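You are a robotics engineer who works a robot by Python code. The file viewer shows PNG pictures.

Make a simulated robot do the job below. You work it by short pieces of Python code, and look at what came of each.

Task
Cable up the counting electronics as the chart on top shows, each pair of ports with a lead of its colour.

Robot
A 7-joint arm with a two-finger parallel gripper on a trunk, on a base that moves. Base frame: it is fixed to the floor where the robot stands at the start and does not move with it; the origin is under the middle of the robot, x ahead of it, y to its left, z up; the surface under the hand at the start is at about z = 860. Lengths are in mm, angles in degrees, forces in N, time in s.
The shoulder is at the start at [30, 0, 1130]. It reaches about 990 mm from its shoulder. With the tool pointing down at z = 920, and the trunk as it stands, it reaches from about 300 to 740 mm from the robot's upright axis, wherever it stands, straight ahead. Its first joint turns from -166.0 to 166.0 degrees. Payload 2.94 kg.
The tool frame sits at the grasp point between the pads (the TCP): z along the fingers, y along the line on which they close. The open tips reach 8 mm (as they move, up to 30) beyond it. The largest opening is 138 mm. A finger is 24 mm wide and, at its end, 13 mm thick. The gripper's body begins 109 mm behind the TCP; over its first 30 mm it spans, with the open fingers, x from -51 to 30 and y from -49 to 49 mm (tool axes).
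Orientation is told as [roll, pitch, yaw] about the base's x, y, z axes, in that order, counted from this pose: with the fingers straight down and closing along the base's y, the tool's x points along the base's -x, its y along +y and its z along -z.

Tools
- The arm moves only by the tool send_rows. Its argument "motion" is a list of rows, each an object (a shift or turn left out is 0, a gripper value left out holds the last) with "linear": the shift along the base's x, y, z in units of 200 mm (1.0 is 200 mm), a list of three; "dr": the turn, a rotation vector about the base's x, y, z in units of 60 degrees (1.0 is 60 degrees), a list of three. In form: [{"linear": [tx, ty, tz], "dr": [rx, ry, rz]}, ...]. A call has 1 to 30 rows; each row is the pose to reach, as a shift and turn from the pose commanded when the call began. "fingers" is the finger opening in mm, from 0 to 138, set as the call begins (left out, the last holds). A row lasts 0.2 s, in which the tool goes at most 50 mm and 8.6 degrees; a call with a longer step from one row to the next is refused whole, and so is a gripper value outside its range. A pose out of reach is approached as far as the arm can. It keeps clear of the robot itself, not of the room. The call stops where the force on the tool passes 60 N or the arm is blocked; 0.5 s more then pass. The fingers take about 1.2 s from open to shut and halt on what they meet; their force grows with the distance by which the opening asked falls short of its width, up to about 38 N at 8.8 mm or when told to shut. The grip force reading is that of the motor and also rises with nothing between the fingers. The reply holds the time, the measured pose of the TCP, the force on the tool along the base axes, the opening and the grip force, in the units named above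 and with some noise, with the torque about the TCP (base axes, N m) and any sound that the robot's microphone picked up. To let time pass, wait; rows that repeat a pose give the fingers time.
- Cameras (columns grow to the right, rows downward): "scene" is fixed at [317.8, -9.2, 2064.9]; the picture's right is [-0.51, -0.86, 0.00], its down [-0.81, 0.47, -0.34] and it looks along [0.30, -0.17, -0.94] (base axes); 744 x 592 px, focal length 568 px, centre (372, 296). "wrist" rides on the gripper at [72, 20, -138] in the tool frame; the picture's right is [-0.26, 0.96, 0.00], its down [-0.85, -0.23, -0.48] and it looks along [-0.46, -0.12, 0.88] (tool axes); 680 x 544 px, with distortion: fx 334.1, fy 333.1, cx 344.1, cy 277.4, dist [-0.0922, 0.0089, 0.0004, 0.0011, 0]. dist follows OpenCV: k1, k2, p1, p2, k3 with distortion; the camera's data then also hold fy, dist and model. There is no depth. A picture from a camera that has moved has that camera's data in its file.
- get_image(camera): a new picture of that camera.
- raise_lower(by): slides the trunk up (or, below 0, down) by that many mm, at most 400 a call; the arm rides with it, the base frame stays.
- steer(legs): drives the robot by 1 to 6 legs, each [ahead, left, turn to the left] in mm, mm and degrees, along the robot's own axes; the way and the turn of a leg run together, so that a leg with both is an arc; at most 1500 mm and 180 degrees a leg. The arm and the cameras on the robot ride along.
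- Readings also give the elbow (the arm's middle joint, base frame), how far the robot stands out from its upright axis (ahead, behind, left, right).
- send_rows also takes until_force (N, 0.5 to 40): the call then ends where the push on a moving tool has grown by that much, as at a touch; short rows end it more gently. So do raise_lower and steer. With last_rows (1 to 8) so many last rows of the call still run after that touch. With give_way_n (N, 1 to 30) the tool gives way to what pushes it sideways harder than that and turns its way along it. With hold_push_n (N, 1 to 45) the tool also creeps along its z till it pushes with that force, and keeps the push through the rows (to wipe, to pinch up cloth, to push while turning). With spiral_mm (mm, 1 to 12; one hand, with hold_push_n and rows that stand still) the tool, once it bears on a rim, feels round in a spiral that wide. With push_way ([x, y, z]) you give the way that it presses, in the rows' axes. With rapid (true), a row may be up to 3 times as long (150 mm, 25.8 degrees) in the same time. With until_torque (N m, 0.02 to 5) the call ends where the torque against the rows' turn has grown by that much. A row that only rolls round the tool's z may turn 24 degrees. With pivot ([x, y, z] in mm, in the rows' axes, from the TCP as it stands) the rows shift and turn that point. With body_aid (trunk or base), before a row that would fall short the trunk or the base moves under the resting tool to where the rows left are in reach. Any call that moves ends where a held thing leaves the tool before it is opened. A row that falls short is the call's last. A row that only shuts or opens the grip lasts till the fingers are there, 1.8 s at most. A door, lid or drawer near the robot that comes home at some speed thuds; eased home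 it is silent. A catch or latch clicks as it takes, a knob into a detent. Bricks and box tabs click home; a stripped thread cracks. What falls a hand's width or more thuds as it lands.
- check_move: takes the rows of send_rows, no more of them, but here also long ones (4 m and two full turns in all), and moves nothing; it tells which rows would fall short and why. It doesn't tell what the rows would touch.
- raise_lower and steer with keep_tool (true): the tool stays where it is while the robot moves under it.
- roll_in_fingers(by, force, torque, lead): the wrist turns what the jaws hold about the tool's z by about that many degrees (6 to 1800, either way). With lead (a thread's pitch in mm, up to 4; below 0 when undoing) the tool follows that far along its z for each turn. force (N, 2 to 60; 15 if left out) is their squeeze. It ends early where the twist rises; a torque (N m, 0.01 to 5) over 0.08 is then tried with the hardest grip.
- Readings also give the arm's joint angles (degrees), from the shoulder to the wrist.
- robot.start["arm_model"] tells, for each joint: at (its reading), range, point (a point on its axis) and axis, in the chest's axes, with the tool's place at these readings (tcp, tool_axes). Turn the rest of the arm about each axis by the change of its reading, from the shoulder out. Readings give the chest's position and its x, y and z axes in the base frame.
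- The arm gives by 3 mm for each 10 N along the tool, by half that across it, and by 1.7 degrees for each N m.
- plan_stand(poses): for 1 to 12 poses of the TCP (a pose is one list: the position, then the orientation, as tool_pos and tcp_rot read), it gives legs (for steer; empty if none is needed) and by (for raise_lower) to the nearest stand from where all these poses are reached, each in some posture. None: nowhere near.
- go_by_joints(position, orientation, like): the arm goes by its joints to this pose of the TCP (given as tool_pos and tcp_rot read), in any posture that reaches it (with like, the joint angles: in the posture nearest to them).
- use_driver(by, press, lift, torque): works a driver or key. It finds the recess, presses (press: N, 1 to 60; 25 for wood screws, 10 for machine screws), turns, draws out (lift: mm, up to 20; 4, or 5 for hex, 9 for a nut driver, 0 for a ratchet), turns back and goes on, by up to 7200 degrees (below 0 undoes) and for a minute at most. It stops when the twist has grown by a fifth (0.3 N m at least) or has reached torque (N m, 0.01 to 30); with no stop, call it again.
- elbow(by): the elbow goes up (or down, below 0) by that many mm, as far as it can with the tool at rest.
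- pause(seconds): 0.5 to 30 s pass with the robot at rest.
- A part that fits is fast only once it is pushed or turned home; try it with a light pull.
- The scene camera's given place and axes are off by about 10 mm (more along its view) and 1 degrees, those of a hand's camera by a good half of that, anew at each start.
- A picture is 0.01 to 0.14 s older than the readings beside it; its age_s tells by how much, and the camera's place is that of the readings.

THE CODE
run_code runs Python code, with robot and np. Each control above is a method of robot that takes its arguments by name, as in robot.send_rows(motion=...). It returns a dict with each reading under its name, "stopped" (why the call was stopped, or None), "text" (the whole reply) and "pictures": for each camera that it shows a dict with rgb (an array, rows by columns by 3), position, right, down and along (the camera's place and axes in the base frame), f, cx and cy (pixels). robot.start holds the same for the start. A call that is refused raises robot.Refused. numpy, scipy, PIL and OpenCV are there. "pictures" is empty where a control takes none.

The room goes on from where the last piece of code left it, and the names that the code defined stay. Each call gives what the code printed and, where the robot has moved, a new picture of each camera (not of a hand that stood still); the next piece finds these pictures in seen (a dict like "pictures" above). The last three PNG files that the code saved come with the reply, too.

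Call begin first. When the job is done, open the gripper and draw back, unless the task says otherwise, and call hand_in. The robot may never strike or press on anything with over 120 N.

Request:
begin()

```text
The code runs in /workdir/runs/start0.
t: 0.0
tool_pos: [306.0, -409.6, 1300.5]
tcp_rot: [0.1, 0.0, 0.0]
wrist_force: [0.5, -0.5, -0.1]
torque: [-0.03, 0.01, 0.01]
gripper_width: 138.4
grasp_force: 0.1
joint angles: [65.6, 21.8, 15.9, 54.5, -6.0, 104.4, -52.2]
elbow: [105.9, -146.3, 1454.8]
trunk travel left (down, up): [-350.0, 104.0]
robot x, y, heading: [-0.8, 2.4, -0.0]
stands out: [357.0, 283.0, 283.0, 502.0]
chest position: [0.5, -0.4, 1129.7]
chest axes: [[1.0, 0.0, 0.0], [0.0, 1.0, 0.0], [0.0, 0.0, 1.0]]
at 0 s; pictures: scene, wrist
```

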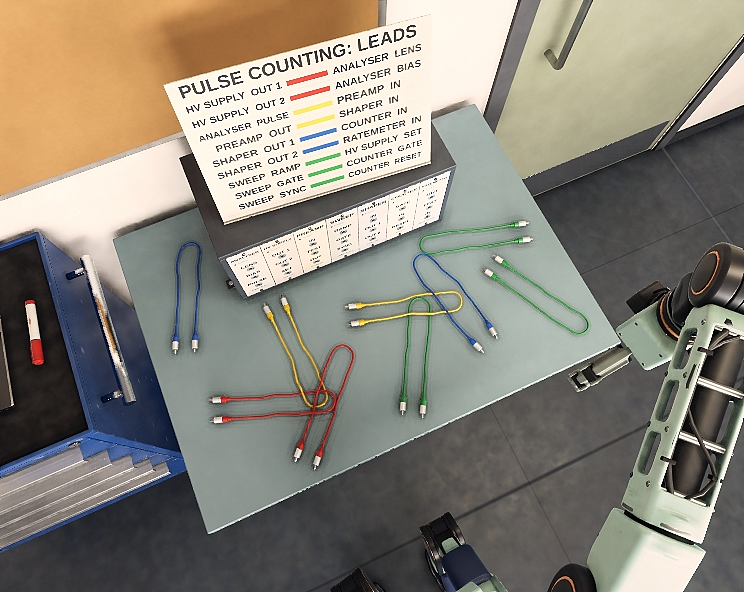

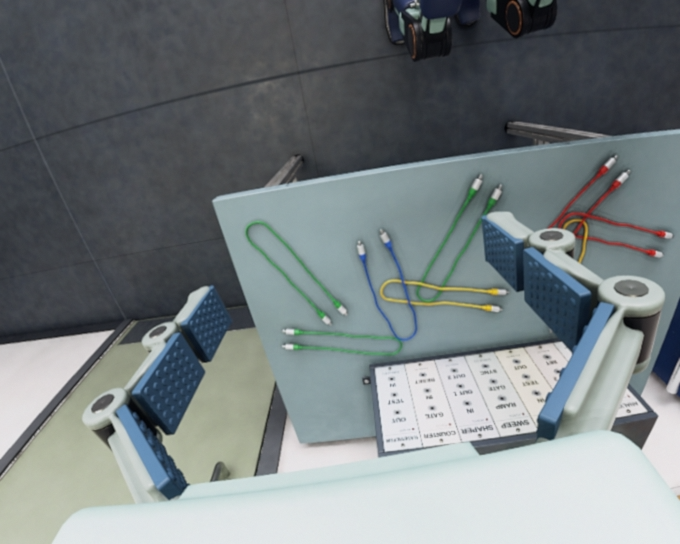

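```python
import cv2, json
from PIL import Image
s=robot.start
for k,v in s.items():
    if k=='pictures':
        for c,p in v.items():
            print(c,{kk:(vv if kk!='rgb' else vv.shape) for kk,vv in p.items()})
    else: print(k,v)
im=s['pictures']['scene']['rgb']
Image.fromarray(im[0:320,150:480]).resize((1320,1280),Image.LANCZOS).save('a.png')
Image.fromarray(im[200:500,140:620]).resize((1440,900),Image.LANCZOS).save('b.png')
```

```text
stopped None
text t: 0.0
tool_pos: [306.0, -409.6, 1300.5]
tcp_rot: [0.1, 0.0, 0.0]
wrist_force: [0.5, -0.5, -0.1]
torque: [-0.03, 0.01, 0.01]
gripper_width: 138.4
grasp_force: 0.1
joint angles: [65.6, 21.8, 15.9, 54.5, -6.0, 104.4, -52.2]
elbow: [105.9, -146.3, 1454.8]
trunk travel left (down, up): [-350.0, 104.0]
robot x, y, heading: [-0.8, 2.4, -0.0]
stands out: [357.0, 283.0, 283.0, 502.0]
chest position: [0.5, -0.4, 1129.7]
chest axes: [[1.0, 0.0, 0.0], [0.0, 1.0, 0.0], [0.0, 0.0, 1.0]]
t 0.0
tool_pos [306.0, -409.6, 1300.5]
tcp_rot [0.1, 0.0, 0.0]
wrist_force [0.5, -0.5, -0.1]
torque [-0.03, 0.01, 0.01]
gripper_width 138.4
grasp_force 0.1
joint angles [65.6, 21.8, 15.9, 54.5, -6.0, 104.4, -52.2]
elbow [105.9, -146.3, 1454.8]
trunk travel left (down, up) [-350.0, 104.0]
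robot x, y, heading [-0.8, 2.4, -0.0]
stands out [357.0, 283.0, 283.0, 502.0]
chest position [0.5, -0.4, 1129.7]
chest axes [[1.0, 0.0, 0.0], [0.0, 1.0, 0.0], [0.0, 0.0, 1.0]]
scene {'position': array([ 317.8,   -9.2, 2064.9]), 'right': array([-0.5056, -0.8627,  0.    ]), 'down': array([-0.8102,  0.4748, -0.3436]), 'along': array([ 0.2965, -0.1737, -0.9391]), 'f': 567.5, 'cx': 372.0, 'cy': 296.0, 'age_s': 0.093, 'rgb': (592, 744, 3)}
wrist {'position': array([ 234.6, -388.6, 1439.1]), 'right': array([ 2.629e-01,  9.648e-01, -8.000e-04]), 'down': array([ 0.8478, -0.2306,  0.4775]), 'along': array([ 0.4605, -0.1262, -0.8786]), 'f': 334.1, 'cx': 344.1, 'cy': 277.4, 'fy': 333.1, 'dist': array([-0.0922,  0.0089,  0.0004,  0.0011,  0.    ]), 'model': 'radial', 'age_s': 0.037, 'rgb': (544, 680, 3)}
arm_model {'at': [65.58, 21.79, 15.9, 54.46, -6.01, 104.42, -52.23], 'range': [[-164.0, 164.0], [-84.0, 118.0], [-147.0, 147.0], [2.0, 147.0], [-164.0, 164.0], [-115.0, 115.0], [-172.0, 172.0]], 'point': [[30.0, 0.0, -140.0], [30.0, 0.0, 0.0], [46.6, -36.5, 100.3], [106.4, -145.6, 322.1], [164.7, -226.9, 382.9], [305.8, -409.2, 442.3], [305.8, -409.2, 372.3]], 'axis': [[0.0, 0.0, -1.0], [0.9106, 0.4134, 0.0], [0.1534, -0.338, 0.9286], [0.7706, 0.6292, 0.1017], [0.5925, -0.766, 0.2493], [0.7909, 0.6119, 0.0003], [0.0004, 0.0, -1.0]], 'slides': [False, False, False, False, False, False, False], 'tcp': [305.9, -409.2, 170.3], 'tool_axes': [[-1.0, 0.0006, -0.0004], [0.0006, 1.0, 0.0], [0.0004, 0.0, -1.0]]}
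at 0 s; pictures: a.png, b.png
```

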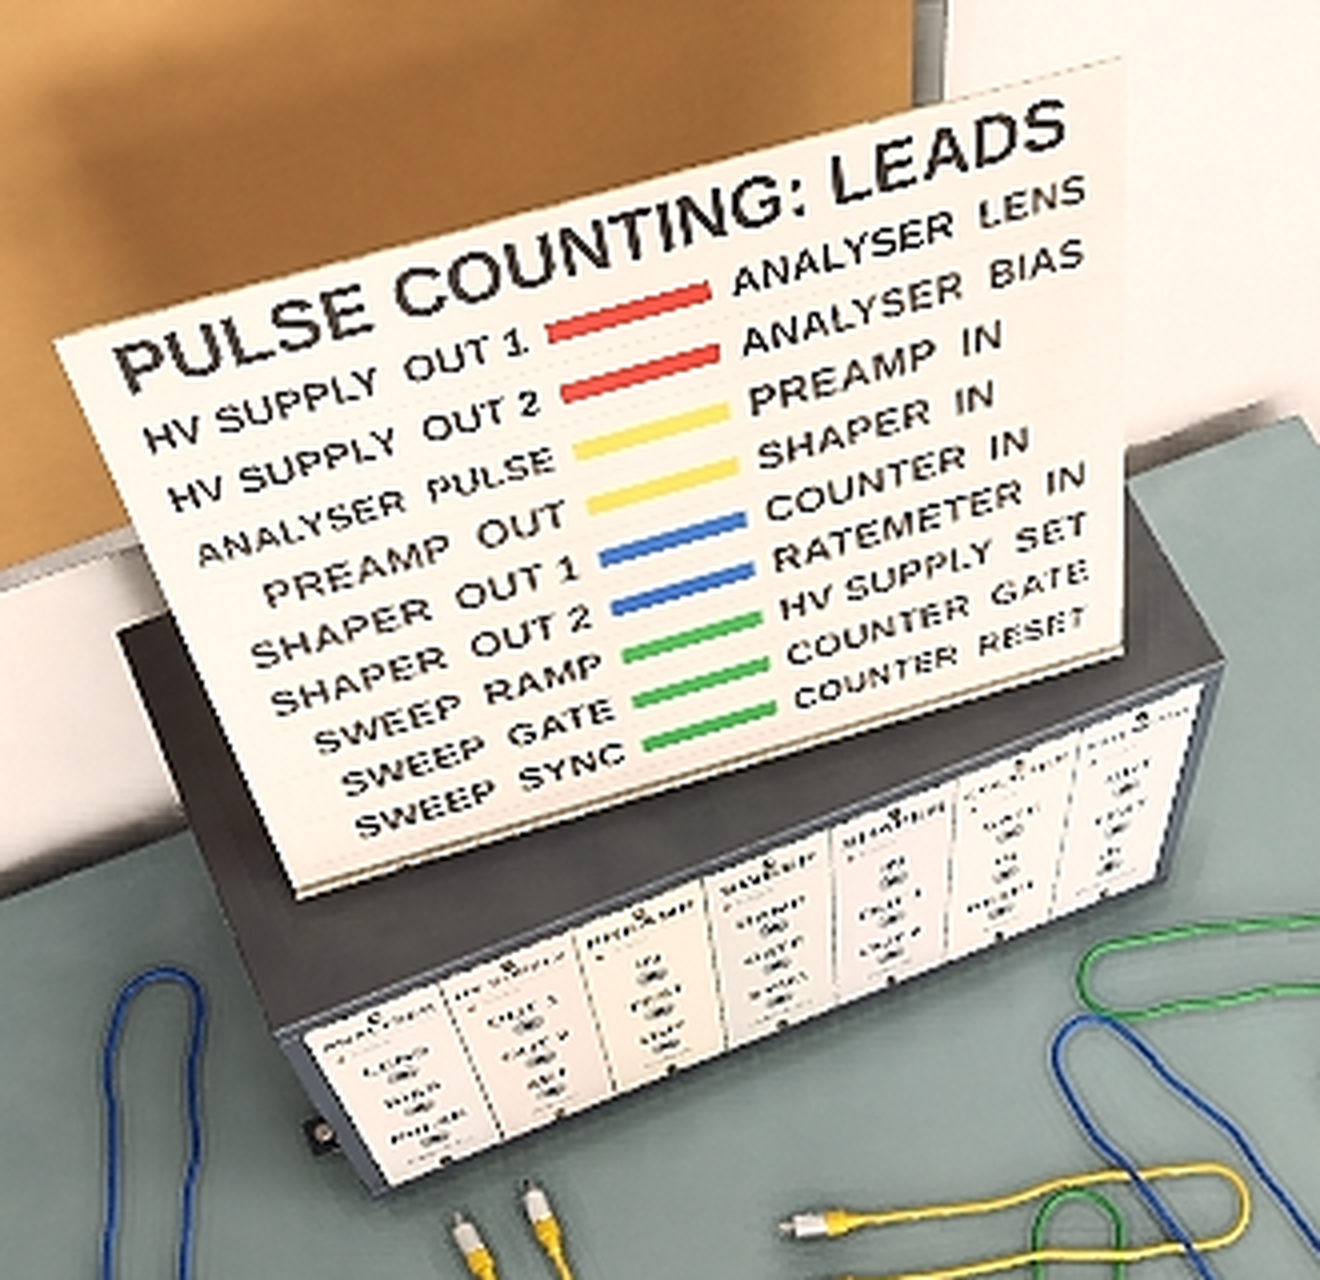

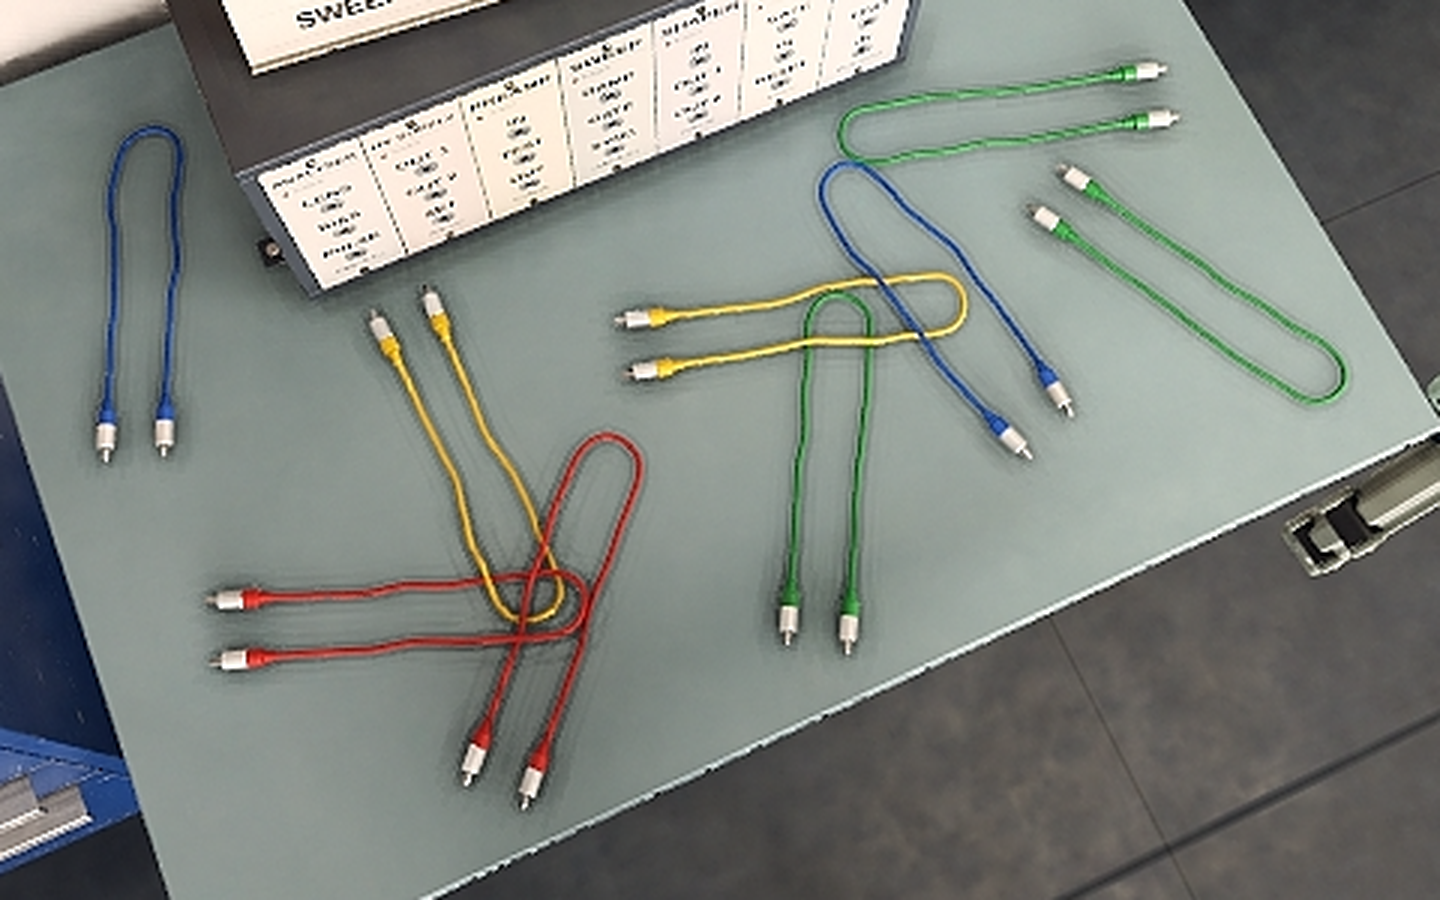

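```python
from scipy.spatial.transform import Rotation as Rot
R0=np.diag([-1.,1,-1])
def rpy2R(rpy): return Rot.from_euler('xyz',rpy,degrees=True).as_matrix()@R0
def R2rpy(R): return Rot.from_matrix(R@R0.T).as_euler('xyz',degrees=True)
def Kd(p):
    K=np.array([[p['f'],0,p['cx']],[0,p.get('fy',p['f']),p['cy']],[0,0,1.]])
    return K,np.array(p.get('dist',np.zeros(5)),float)
def camR(p): return np.array([p['right'],p['down'],p['along']]).T
def ray(p,uv):
    K,d=Kd(p)
    n=cv2.undistortPointsIter(np.array(uv,float).reshape(-1,1,2),K,d,None,None,(3,50,1e-9)).reshape(-1,2)
    v=np.c_[n,np.ones(len(n))]@camR(p).T
    return v/np.linalg.norm(v,axis=1,keepdims=True)
def onz(p,uv,z):
    v=ray(p,uv);o=np.array(p['position']);return o+v*((z-o[2])/v[:,2:3])
def proj(p,X):
    K,d=Kd(p);X=(np.array(X,float).reshape(-1,3)-p['position'])@camR(p)
    return cv2.projectPoints(X,np.zeros(3),np.zeros(3),K,d)[0].reshape(-1,2)
def tri(obs):
    A=np.zeros((3,3));b=np.zeros(3)
    for p,uv in obs:
        v=ray(p,uv)[0];M=np.eye(3)-np.outer(v,v);A+=M;b+=M@p['position']
    X=np.linalg.solve(A,b)
    return X,[np.round(proj(p,X)[0]-uv,1) for p,uv in obs]
np.set_printoptions(precision=1,suppress=True,linewidth=150)
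S0=s['pictures']['scene'];W0=s['pictures']['wrist']
print('table corners',onz(S0,[(113,239),(209,533),(621,343),(474,104)],860))
print('rack bottom',onz(S0,[(244,299),(441,220)],860))
print(tri([(S0,(621,343)),(W0,(213,199))]))
print(tri([(S0,(441,220)),(W0,(371,366))]))
print(tri([(S0,(456,165)),(W0,(378,456))]))
print(tri([(S0,(402,408)),(W0,(497,193))]))
print(tri([(S0,(492,331)),(W0,(361,250))]))
pl={'B1':[(175,346),(194,344)],'Y1':[(266,309),(284,302)],'R1':[(216,400),(218,420)],'R2':[(298,454),(317,461)],'G1':[(403,407),(423,409)],'Y2':[(352,306),(354,324)],'B2':[(478,347),(493,332)],'G2':[(489,272),(498,259)],'G3':[(523,223),(527,240)]}
for k,v in pl.items(): print(k,onz(S0,v,867).tolist())
Image.fromarray(W0['rgb'][150:480,200:680]).resize((1440,990),Image.LANCZOS).save('a.png')
```

```text
table corners [[1128.5  220.3  860. ]
 [ 432.8  293.9  860. ]
 [ 327.2 -647.9  860. ]
 [1020.3 -725.8  860. ]]
rack bottom [[ 838.    20.8  860. ]
 [ 781.3 -470.8  860. ]]
(array([ 328.4, -673.3,  816.4]), [array([ 0.5, -0.8]), array([ 0.8, -0.8])])
(array([ 782.7, -472.7,  857.7]), [array([ 0.2, -0.4]), array([ 0.3, -0.3])])
(array([ 783. , -476.7, 1086. ]), [array([-0.2,  0.1]), array([-0.2,  0.1])])
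(array([ 450. , -160.8,  846.7]), [array([-0. ,  0.4]), array([-0.1,  0.4])])
(array([ 496.1, -425.8,  843.2]), [array([ 0.1, -0.4]), array([ 0.3, -0.4])])
B1 [[812.8760956010901, 197.92024526500393, 867.0], [796.0838223671153, 160.3717784847099, 867.0]]
Y1 [[788.8514852316978, -11.331297340251368, 867.0], [783.290549715949, -53.55212105737775, 867.0]]
R1 [[660.8962894887077, 170.66321352325718, 867.0], [620.9692293478371, 184.688828583797, 867.0]]
R2 [[476.2337809561378, 72.97513580115938, 867.0], [444.54909975819714, 46.09156797890897, 867.0]]
G1 [[449.23186497801487, -161.51922375517847, 867.0], [424.4934917611845, -195.49530014067813, 867.0]]
Y2 [[698.076541702847, -180.2118004605917, 867.0], [659.3104267352526, -163.2025317474075, 867.0]]
B2 [[477.4218620475478, -370.02214646274496, 867.0], [488.9674222873881, -417.50449723124785, 867.0]]
G2 [[611.2937229752606, -490.70859634355605, 867.0], [627.5886684932443, -526.9343399950848, 867.0]]
G3 [[674.1173574442148, -630.7340260323563, 867.0], [633.2312257511787, -612.8913108226211, 867.0]]
at 0 s; pictures: a.png
```

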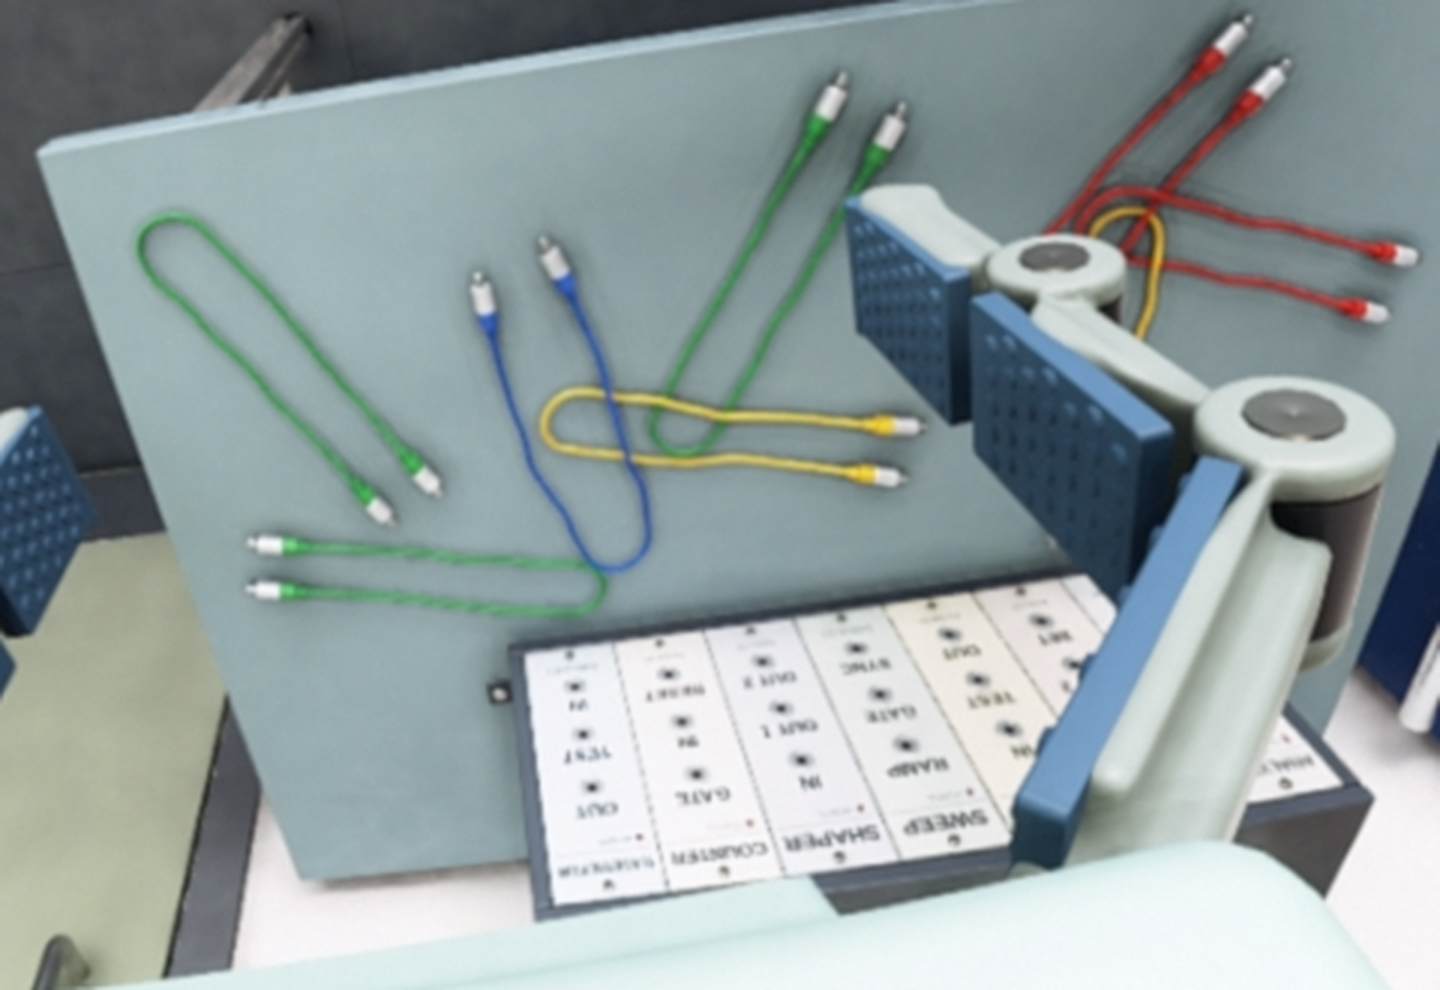

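```python
last={'r':robot.start}
def upd(r):
    last['r']=r; return r
def pose():
    r=last['r']; return np.array(r['tool_pos'],float),rpy2R(r['tcp_rot'])
def brief(r=None):
    r=r or last['r']
    print('t',r['t'],'pos',r['tool_pos'],'rot',r['tcp_rot'],'F',r['wrist_force'],'T',r['torque'],'w',r['gripper_width'],'gf',r['grasp_force'],'\n   q',r['joint angles'],'el',r['elbow'],'stopped:',r['stopped'])
def mkrows(p0,Ra,p1,Rb,step=40,astep=7,ease=True):
    rv=Rot.from_matrix(Rb@Ra.T).as_rotvec(degrees=True);d=np.array(p1,float)-p0
    n=int(max(1,np.ceil(np.linalg.norm(d)/step),np.ceil(np.linalg.norm(rv)/astep)))
    return [(d*(i+1)/n,rv*(i+1)/n) for i in range(n)]
def rows2m(rows): return [{'linear':(np.array(d)/200).tolist(),'dr':(np.array(r)/60).tolist()} for d,r in rows]
def chk(p1,Rb):
    p0,Ra=pose();rows=mkrows(p0,Ra,p1,Rb,1e9,1e9)
    rows=mkrows(p0,Ra,p1,Rb,60,10)
    r=robot.check_move(motion=rows2m(rows));return r
r=upd(robot.steer(legs=[[0,-140,0],[30,0,-6.5]]));print(r['text'])
print(r.keys())
```

```text
t: 2.7
tool_pos: [289.3, -582.9, 1299.9]
tcp_rot: [-0.1, 0.0, -6.4]
wrist_force: [0.1, -0.3, 0.0]
torque: [-0.01, 0.01, 0.01]
gripper_width: 138.4
grasp_force: 0.0
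joint angles: [65.6, 21.8, 15.9, 54.5, -6.0, 104.4, -52.2]
elbow: [117.6, -298.6, 1451.0]
trunk travel left (down, up): [-350.0, 104.0]
robot x, y, heading: [29.3, -141.8, -6.6]
stands out: [357.0, 283.0, 283.0, 502.0]
chest position: [30.1, -141.1, 1129.7]
chest axes: [[0.9939, -0.1101, -0.0001], [0.1101, 0.9939, 0.0001], [0.0001, -0.0001, 1.0]]
dict_keys(['stopped', 'text', 't', 'tool_pos', 'tcp_rot', 'wrist_force', 'torque', 'gripper_width', 'grasp_force', 'joint angles', 'elbow', 'trunk travel left (down, up)', 'robot x, y, heading', 'stands out', 'chest position', 'chest axes', 'pictures'])
at 3 s; pictures: scene, wrist
```

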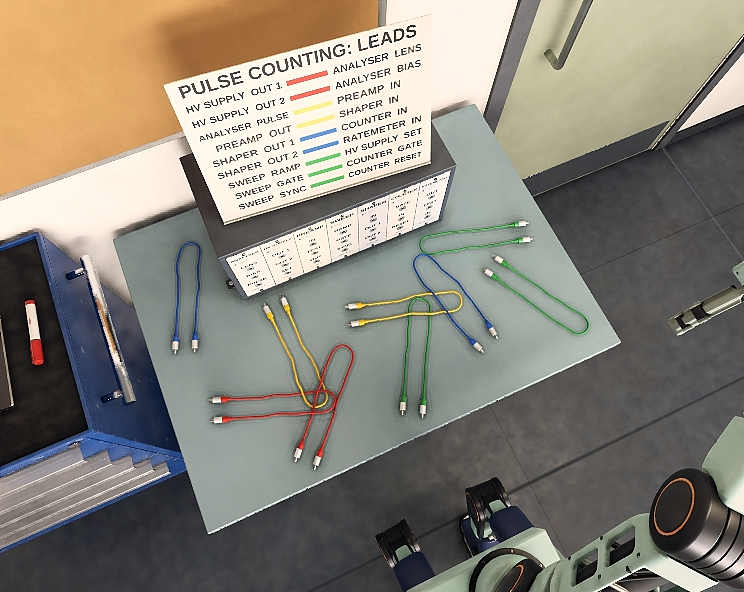

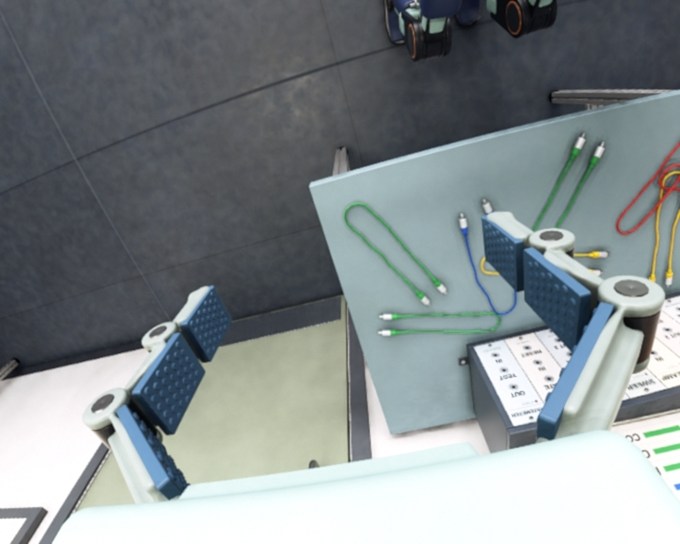

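```python
def ori(yaw,tilt,roll=0): return rpy2R([roll,-tilt,yaw])
cmd={'p':None,'R':None}
def send(rows,**kw):
    r=upd(robot.send_rows(motion=rows2m(rows),**kw))
    if r['stopped']: print('STOPPED:',r['stopped'])
    return r
def moveto(p1,Rb=None,step=40,astep=7,**kw):
    p0,Ra=pose()
    if Rb is None: Rb=Ra
    rows=mkrows(p0,Ra,p1,Rb,step,astep)
    while len(rows)>30:
        r=send(rows[:25],**kw)
        if r['stopped']: return r
        p0,Ra=pose();rows=mkrows(p0,Ra,p1,Rb,step,astep)
    return send(rows,**kw)
shots=[]
def snap(cam='wrist',keep=True):
    r=robot.get_image(camera=cam)
    p=r['pictures'][cam]
    if 'tool_pos' in r:
        upd(r)
    p['tp'],p['tR']=pose();p['w']=last['r']['gripper_width']
    if keep: shots.append(p)
    return p
def crop(p,x0,y0,x1,y1,sc,name,grid=0,flip=False):
    im=p['rgb'] if isinstance(p,dict) else p
    x0,y0,x1,y1=[int(v) for v in (max(0,x0),max(0,y0),min(im.shape[1],x1),min(im.shape[0],y1))]
    c=cv2.resize(np.ascontiguousarray(im[y0:y1,x0:x1]),None,fx=sc,fy=sc,interpolation=cv2.INTER_CUBIC)
    if grid:
        for x in range((x0//grid+1)*grid,x1,grid):
            X=int((x-x0+.5)*sc);cv2.line(c,(X,0),(X,8),(255,0,255),1);cv2.putText(c,str(x),(X-12,20),0,.4,(255,0,255),1)
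        for y in range((y0//grid+1)*grid,y1,grid):
            Y=int((y-y0+.5)*sc);cv2.line(c,(0,Y),(8,Y),(255,0,255),1);cv2.putText(c,str(y),(10,Y+4),0,.4,(255,0,255),1)
    if flip: c=c[::-1,::-1]
    if name: Image.fromarray(np.ascontiguousarray(c)).save(name)
    return c
print(chk([600,-210,1080],ori(-6.5,35))['text'])
```

```text
every row is in reach
at 3 s; pictures: scene, wrist
```

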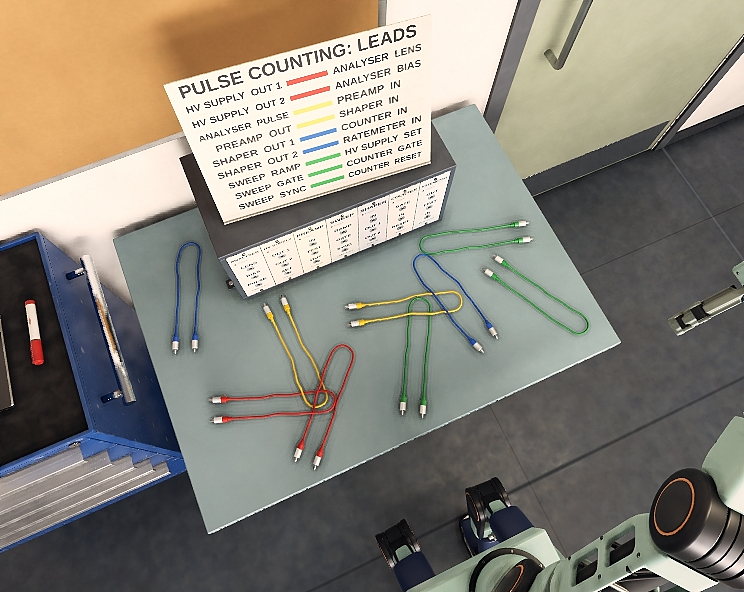

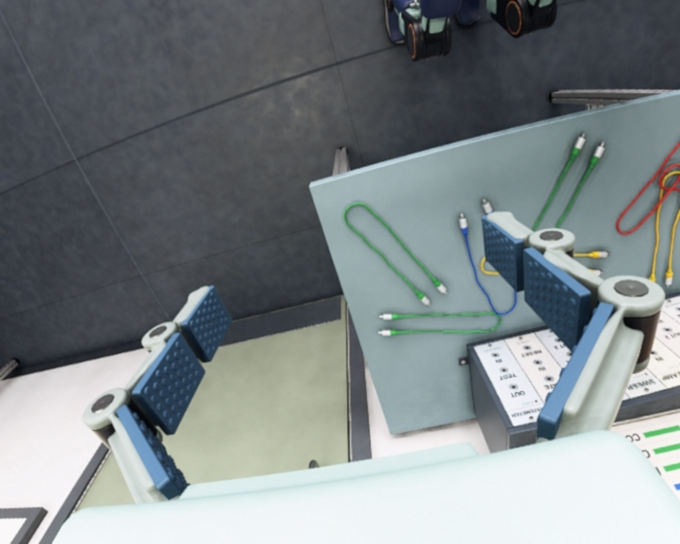

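```python
r=moveto([660,-210,1020],ori(-6.5,35));brief()
p=snap();print({k:v for k,v in p.items() if k!='rgb'})
print(robot.get_image(camera='wrist').keys())
crop(p,0,0,680,544,2,'a.png',flip=True);
```

```text
t 6.3 pos [659.7, -209.2, 1021.1] rot [0.3, -35.2, -6.4] F [0.4, -0.1, -0.5] T [0.02, 0.01, 0.03] w 138.4 gf 0.1 
   q [10.5, 21.8, 12.9, 110.7, -20.4, 13.5, 18.5] el [219.0, -185.1, 1452.5] stopped: None
{'position': array([ 523.5, -173.9, 1092.1]), 'right': array([0.3, 0.9, 0.2]), 'down': array([ 0.4, -0.3,  0.9]), 'along': array([ 0.9, -0.2, -0.5]), 'f': 334.1, 'cx': 344.1, 'cy': 277.4, 'fy': 333.1, 'dist': array([-0.1,  0. ,  0. ,  0. ,  0. ]), 'model': 'radial', 'age_s': 0.049, 'tp': array([ 659.7, -209.2, 1021.1]), 'tR': array([[-0.8,  0.1,  0.6],
       [ 0.1,  1. , -0.1],
       [-0.6,  0. , -0.8]]), 'w': 138.4}
dict_keys(['stopped', 'text', 'taken', 'pictures'])
at 6 s; pictures: scene, wrist, a.png
```

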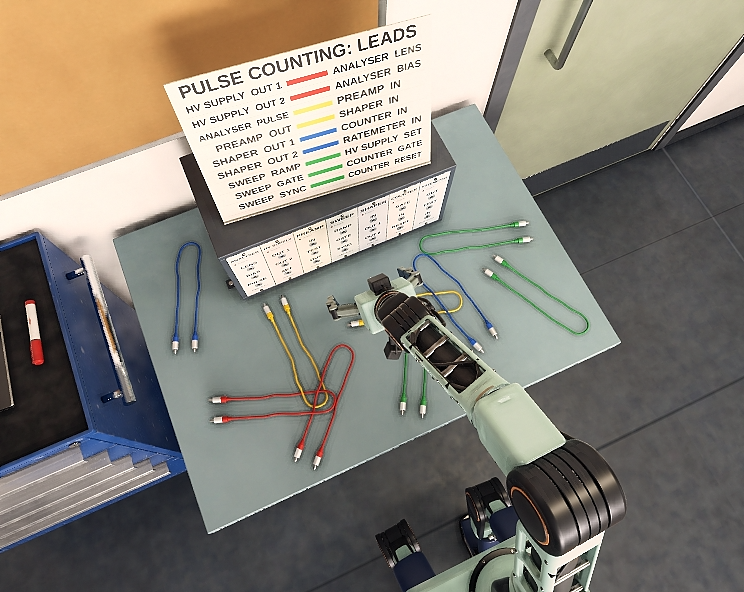

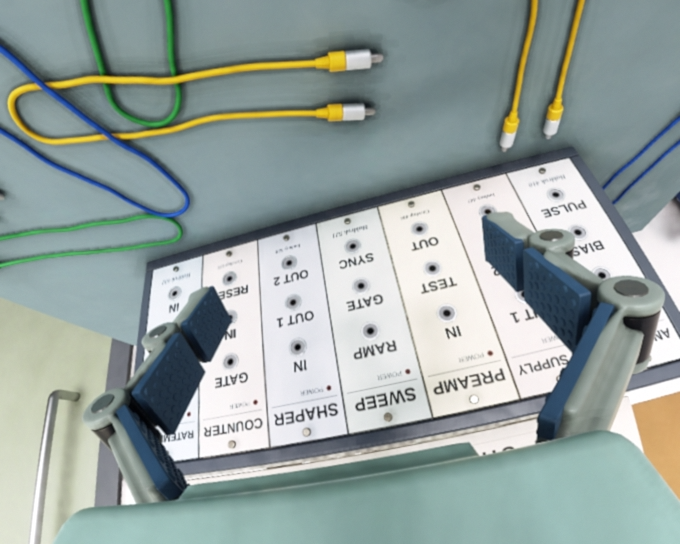

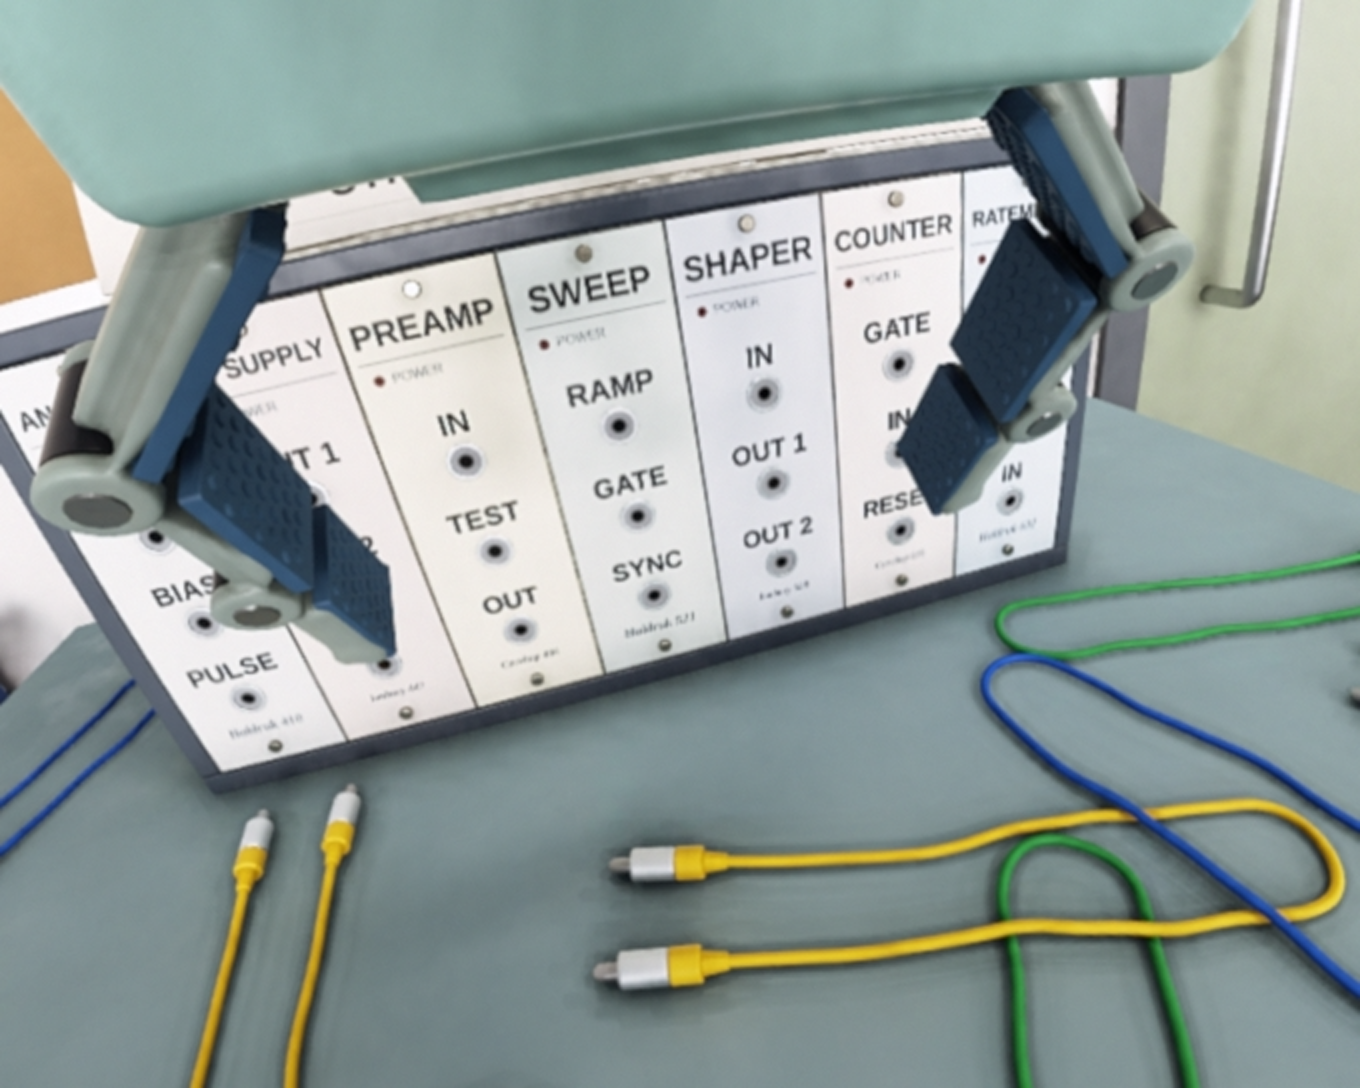

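```python
def oriz(yaw,tilt,spin): return ori(yaw,tilt)@Rot.from_euler('z',spin,degrees=True).as_matrix()
cal=[p]
views=[([700,-200,980],oriz(-6.5,45,0)),([720,-80,980],oriz(-6.5,35,0)),([720,-90,990],oriz(15,35,0)),([700,-130,1000],oriz(-20,30,30)),
([700,-230,1000],oriz(-6.5,35,-40)),([690,-250,1000],oriz(-6.5,35,40)),([690,-360,980],oriz(-6.5,35,0)),([680,-380,970],oriz(-25,40,0)),([680,-330,1000],oriz(15,25,0)),([600,-250,1000],oriz(-6.5,35,0)),([710,-260,950],oriz(-6.5,30,0))]
for P,R in views:
    r=moveto(P,R,step=35,astep=7)
    if r['stopped']: break
    r=upd(robot.pause(seconds=0.5))
    cal.append(snap())
    print(r['tool_pos'],r['tcp_rot'],r['joint angles'])
def sheet(ims,cols,sc=1):
    ims=[cv2.resize(np.ascontiguousarray(i),None,fx=sc,fy=sc,interpolation=cv2.INTER_AREA) if sc!=1 else i for i in ims]
    while len(ims)%cols: ims.append(np.zeros_like(ims[0]))
    return np.vstack([np.hstack(ims[i:i+cols]) for i in range(0,len(ims),cols)])
Image.fromarray(sheet([c['rgb'][::-1,::-1] for c in cal],4,0.6)).save('a.png')
```

```text
[702.1, -200.6, 979.5] [-0.4, -44.7, -6.5] [-12.3, 30.1, -12.1, 111.9, -22.5, -6.7, 28.0]
[716.9, -79.1, 979.7] [0.1, -35.1, -6.5] [-22.1, 33.5, -8.5, 98.8, -19.0, 14.8, 33.7]
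[720.3, -91.1, 990.4] [0.0, -35.1, 15.0] [10.1, 34.7, 24.1, 98.1, -17.7, 15.8, 0.3]
[701.1, -129.3, 1000.8] [16.1, -25.6, -53.7] [-27.2, 32.7, -18.9, 95.5, -7.0, 26.4, 62.9]
[699.9, -230.6, 999.2] [-24.4, -25.9, 39.3] [14.6, 29.9, 16.7, 102.5, -27.5, 15.0, -18.1]
[691.3, -250.1, 997.9] [24.5, -26.0, -52.5] [6.0, 28.2, 2.4, 103.9, 5.3, 12.9, 31.5]
[688.5, -359.3, 981.6] [0.1, -35.0, -6.5] [34.4, 35.9, 24.5, 97.8, -13.6, 15.4, -6.3]
[679.2, -379.2, 971.8] [-0.4, -40.0, -24.8] [7.1, 33.3, -7.3, 104.0, -9.9, 3.2, 16.5]
[680.7, -331.0, 997.4] [0.3, -24.9, 14.8] [41.1, 41.1, 37.0, 86.0, -13.5, 39.0, -27.8]
[600.9, -249.8, 1000.1] [0.2, -35.0, -6.5] [22.6, 17.7, 18.1, 121.7, -11.8, 6.6, 4.4]
[710.1, -260.8, 949.6] [-0.3, -30.1, -6.1] [12.9, 37.2, 11.3, 96.0, -14.0, 17.7, 6.4]
at 30 s; pictures: scene, wrist, a.png
```

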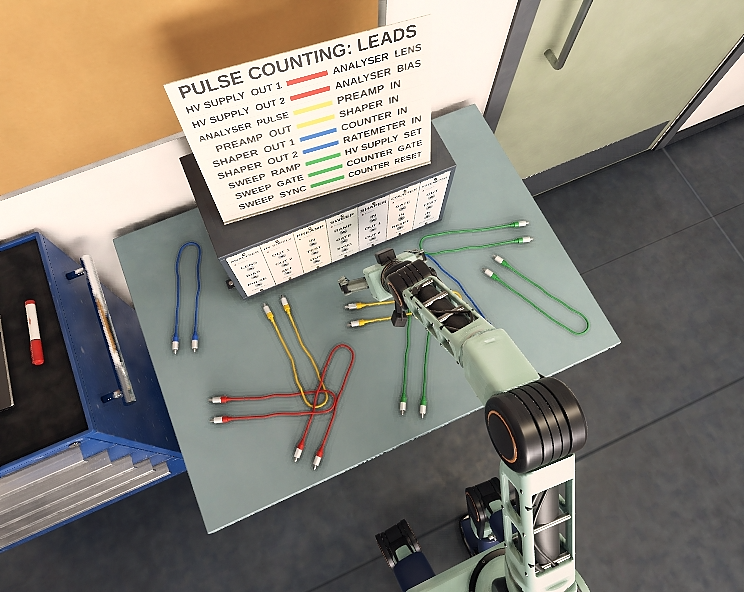

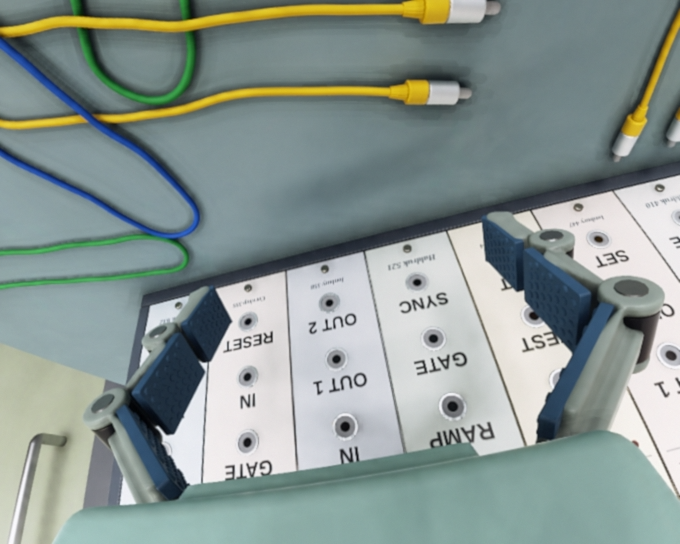

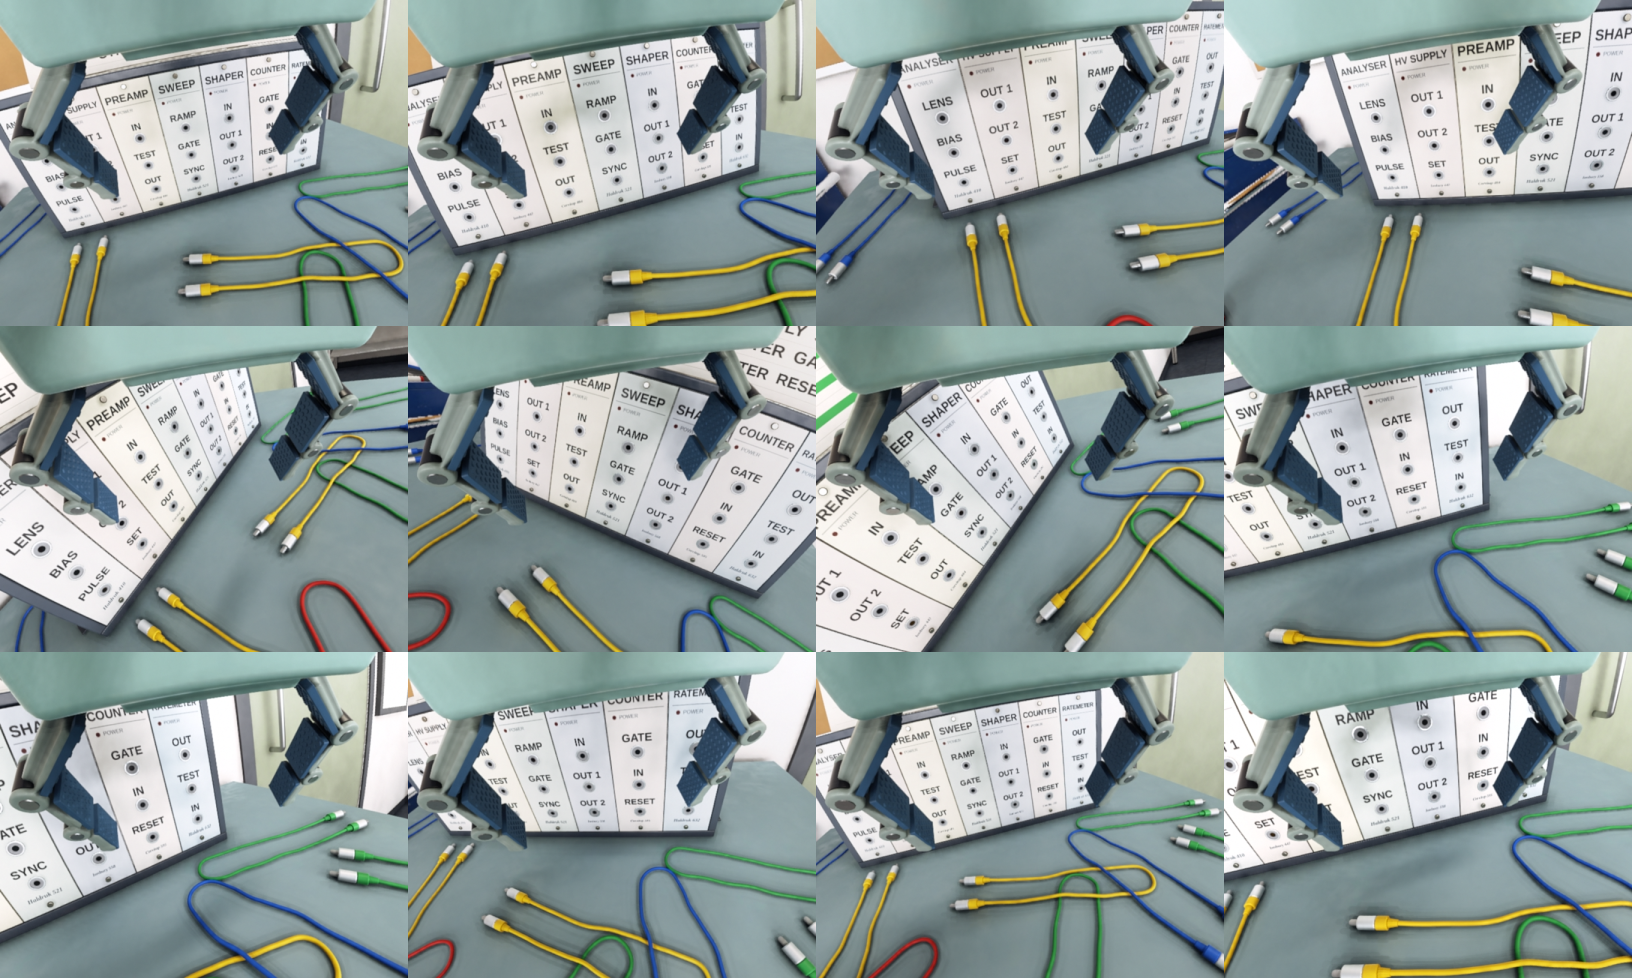

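```python
from scipy.optimize import least_squares
np.set_printoptions(precision=2,suppress=True,linewidth=150)
A=tri([(cal[0],(353,245.5)),(cal[11],(417,282))]);B=tri([(cal[0],(229.5,362)),(cal[11],(247,441.5))]);C=tri([(cal[0],(370,331)),(cal[11],(453,406))])
print(A,B,C)
for c in cal[:4]:
    print((c['position']-c['tp'])@c['tR'], Rot.from_matrix(c['tR'].T@camR(c)).as_rotvec(degrees=True))
crop(cal[11],230,250,500,470,5,'a.png',flip=True);
```

```text
(array([ 800.49, -230.55,  914.52]), [array([-0.1,  0.3]), array([ 0. , -0.4])]) (array([ 790.24, -367.32, 1003.9 ]), [array([ 0.6, -0.2]), array([-0.9,  0.3])]) (array([ 799.38, -229.86, 1004.22]), [array([ 0.2, -0.3]), array([-0.3,  0.6])])
[  72.89   20.62 -138.2 ] [-19.66 -26.19 102.73]
[  72.86   21.46 -140.07] [-19.88 -25.94 102.73]
[  70.52   20.48 -137.65] [-19.91 -26.11 102.79]
[  70.67   19.91 -137.55] [-19.75 -26.1  102.81]
at 30 s; pictures: a.png
```

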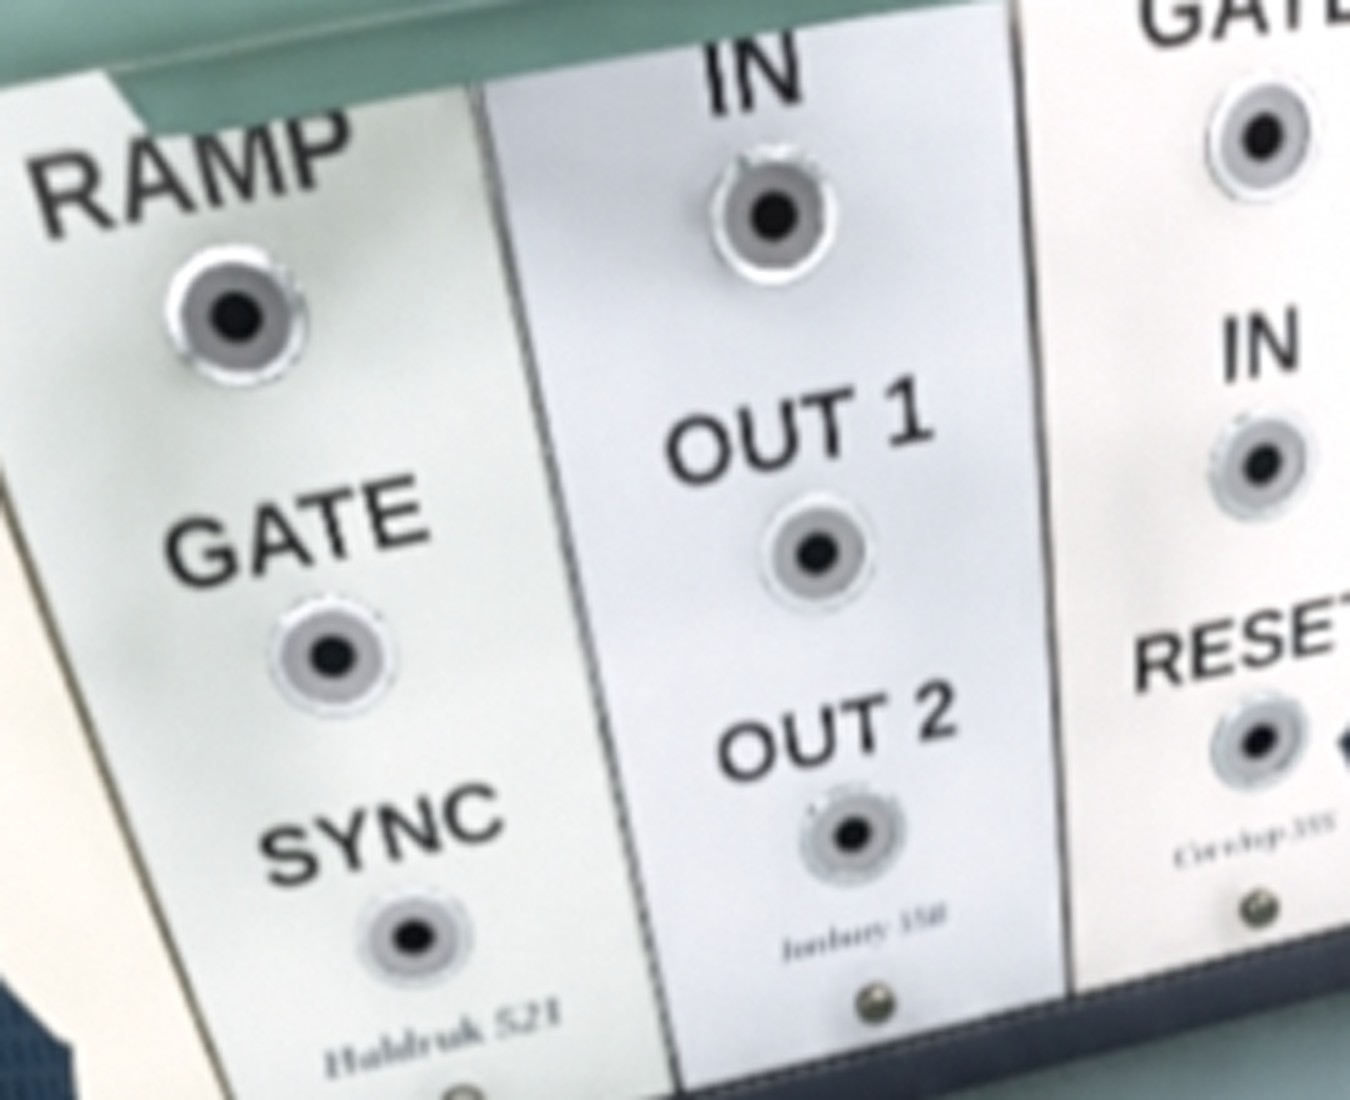

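```python
np.set_printoptions(precision=3,suppress=True,linewidth=150)
T=[]
for i in range(8):
    r=upd(robot.pause(seconds=0.5));q=robot.get_image(camera='wrist')['pictures']['wrist']
    print(r['tool_pos'],r['tcp_rot'],q['position'],q['along']*100,r['joint angles'],r['wrist_force'],r['chest position'])
```

```text
[710.1, -260.8, 949.7] [-0.3, -30.1, -6.1] [ 580.9 -225.4 1034.4] [ 81.92 -22.22 -52.88] [12.9, 37.2, 11.3, 96.0, -14.0, 17.7, 6.4] [-0.4, 0.3, 0.8] [30.2, -141.1, 1129.3]
[710.1, -260.8, 949.6] [-0.3, -30.1, -6.1] [ 580.9 -225.4 1034.4] [ 81.91 -22.22 -52.89] [12.9, 37.2, 11.3, 96.0, -14.0, 17.7, 6.4] [-0.3, 0.0, 0.1] [30.2, -141.1, 1129.3]
[710.1, -260.8, 949.6] [-0.3, -30.1, -6.1] [ 580.9 -225.4 1034.4] [ 81.91 -22.22 -52.89] [12.9, 37.2, 11.3, 96.0, -14.0, 17.7, 6.4] [0.9, -0.7, 0.3] [30.2, -141.1, 1129.3]
[710.1, -260.8, 949.6] [-0.3, -30.1, -6.1] [ 580.9 -225.4 1034.4] [ 81.91 -22.22 -52.89] [12.9, 37.2, 11.3, 96.0, -14.0, 17.7, 6.4] [0.2, -0.3, 0.1] [30.2, -141.1, 1129.3]
[710.1, -260.8, 949.6] [-0.3, -30.1, -6.1] [ 580.9 -225.4 1034.4] [ 81.91 -22.22 -52.89] [12.9, 37.2, 11.3, 96.0, -14.0, 17.7, 6.4] [-0.7, 1.0, 0.6] [30.2, -141.1, 1129.3]
[710.1, -260.8, 949.6] [-0.3, -30.1, -6.1] [ 580.9 -225.4 1034.4] [ 81.91 -22.22 -52.89] [12.9, 37.2, 11.3, 96.0, -14.0, 17.7, 6.4] [-0.3, 0.4, 0.2] [30.2, -141.1, 1129.3]
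[710.1, -260.8, 949.6] [-0.3, -30.1, -6.1] [ 580.9 -225.4 1034.4] [ 81.91 -22.22 -52.89] [12.9, 37.2, 11.3, 96.0, -14.0, 17.7, 6.4] [0.4, 0.7, -0.7] [30.2, -141.1, 1129.3]
[710.1, -260.8, 949.6] [-0.3, -30.1, -6.1] [ 580.9 -225.4 1034.4] [ 81.91 -22.22 -52.89] [12.9, 37.2, 11.3, 96.0, -14.0, 17.7, 6.4] [0.5, -0.9, 0.6] [30.2, -141.1, 1129.3]
at 34 s; pictures: scene, wrist
```

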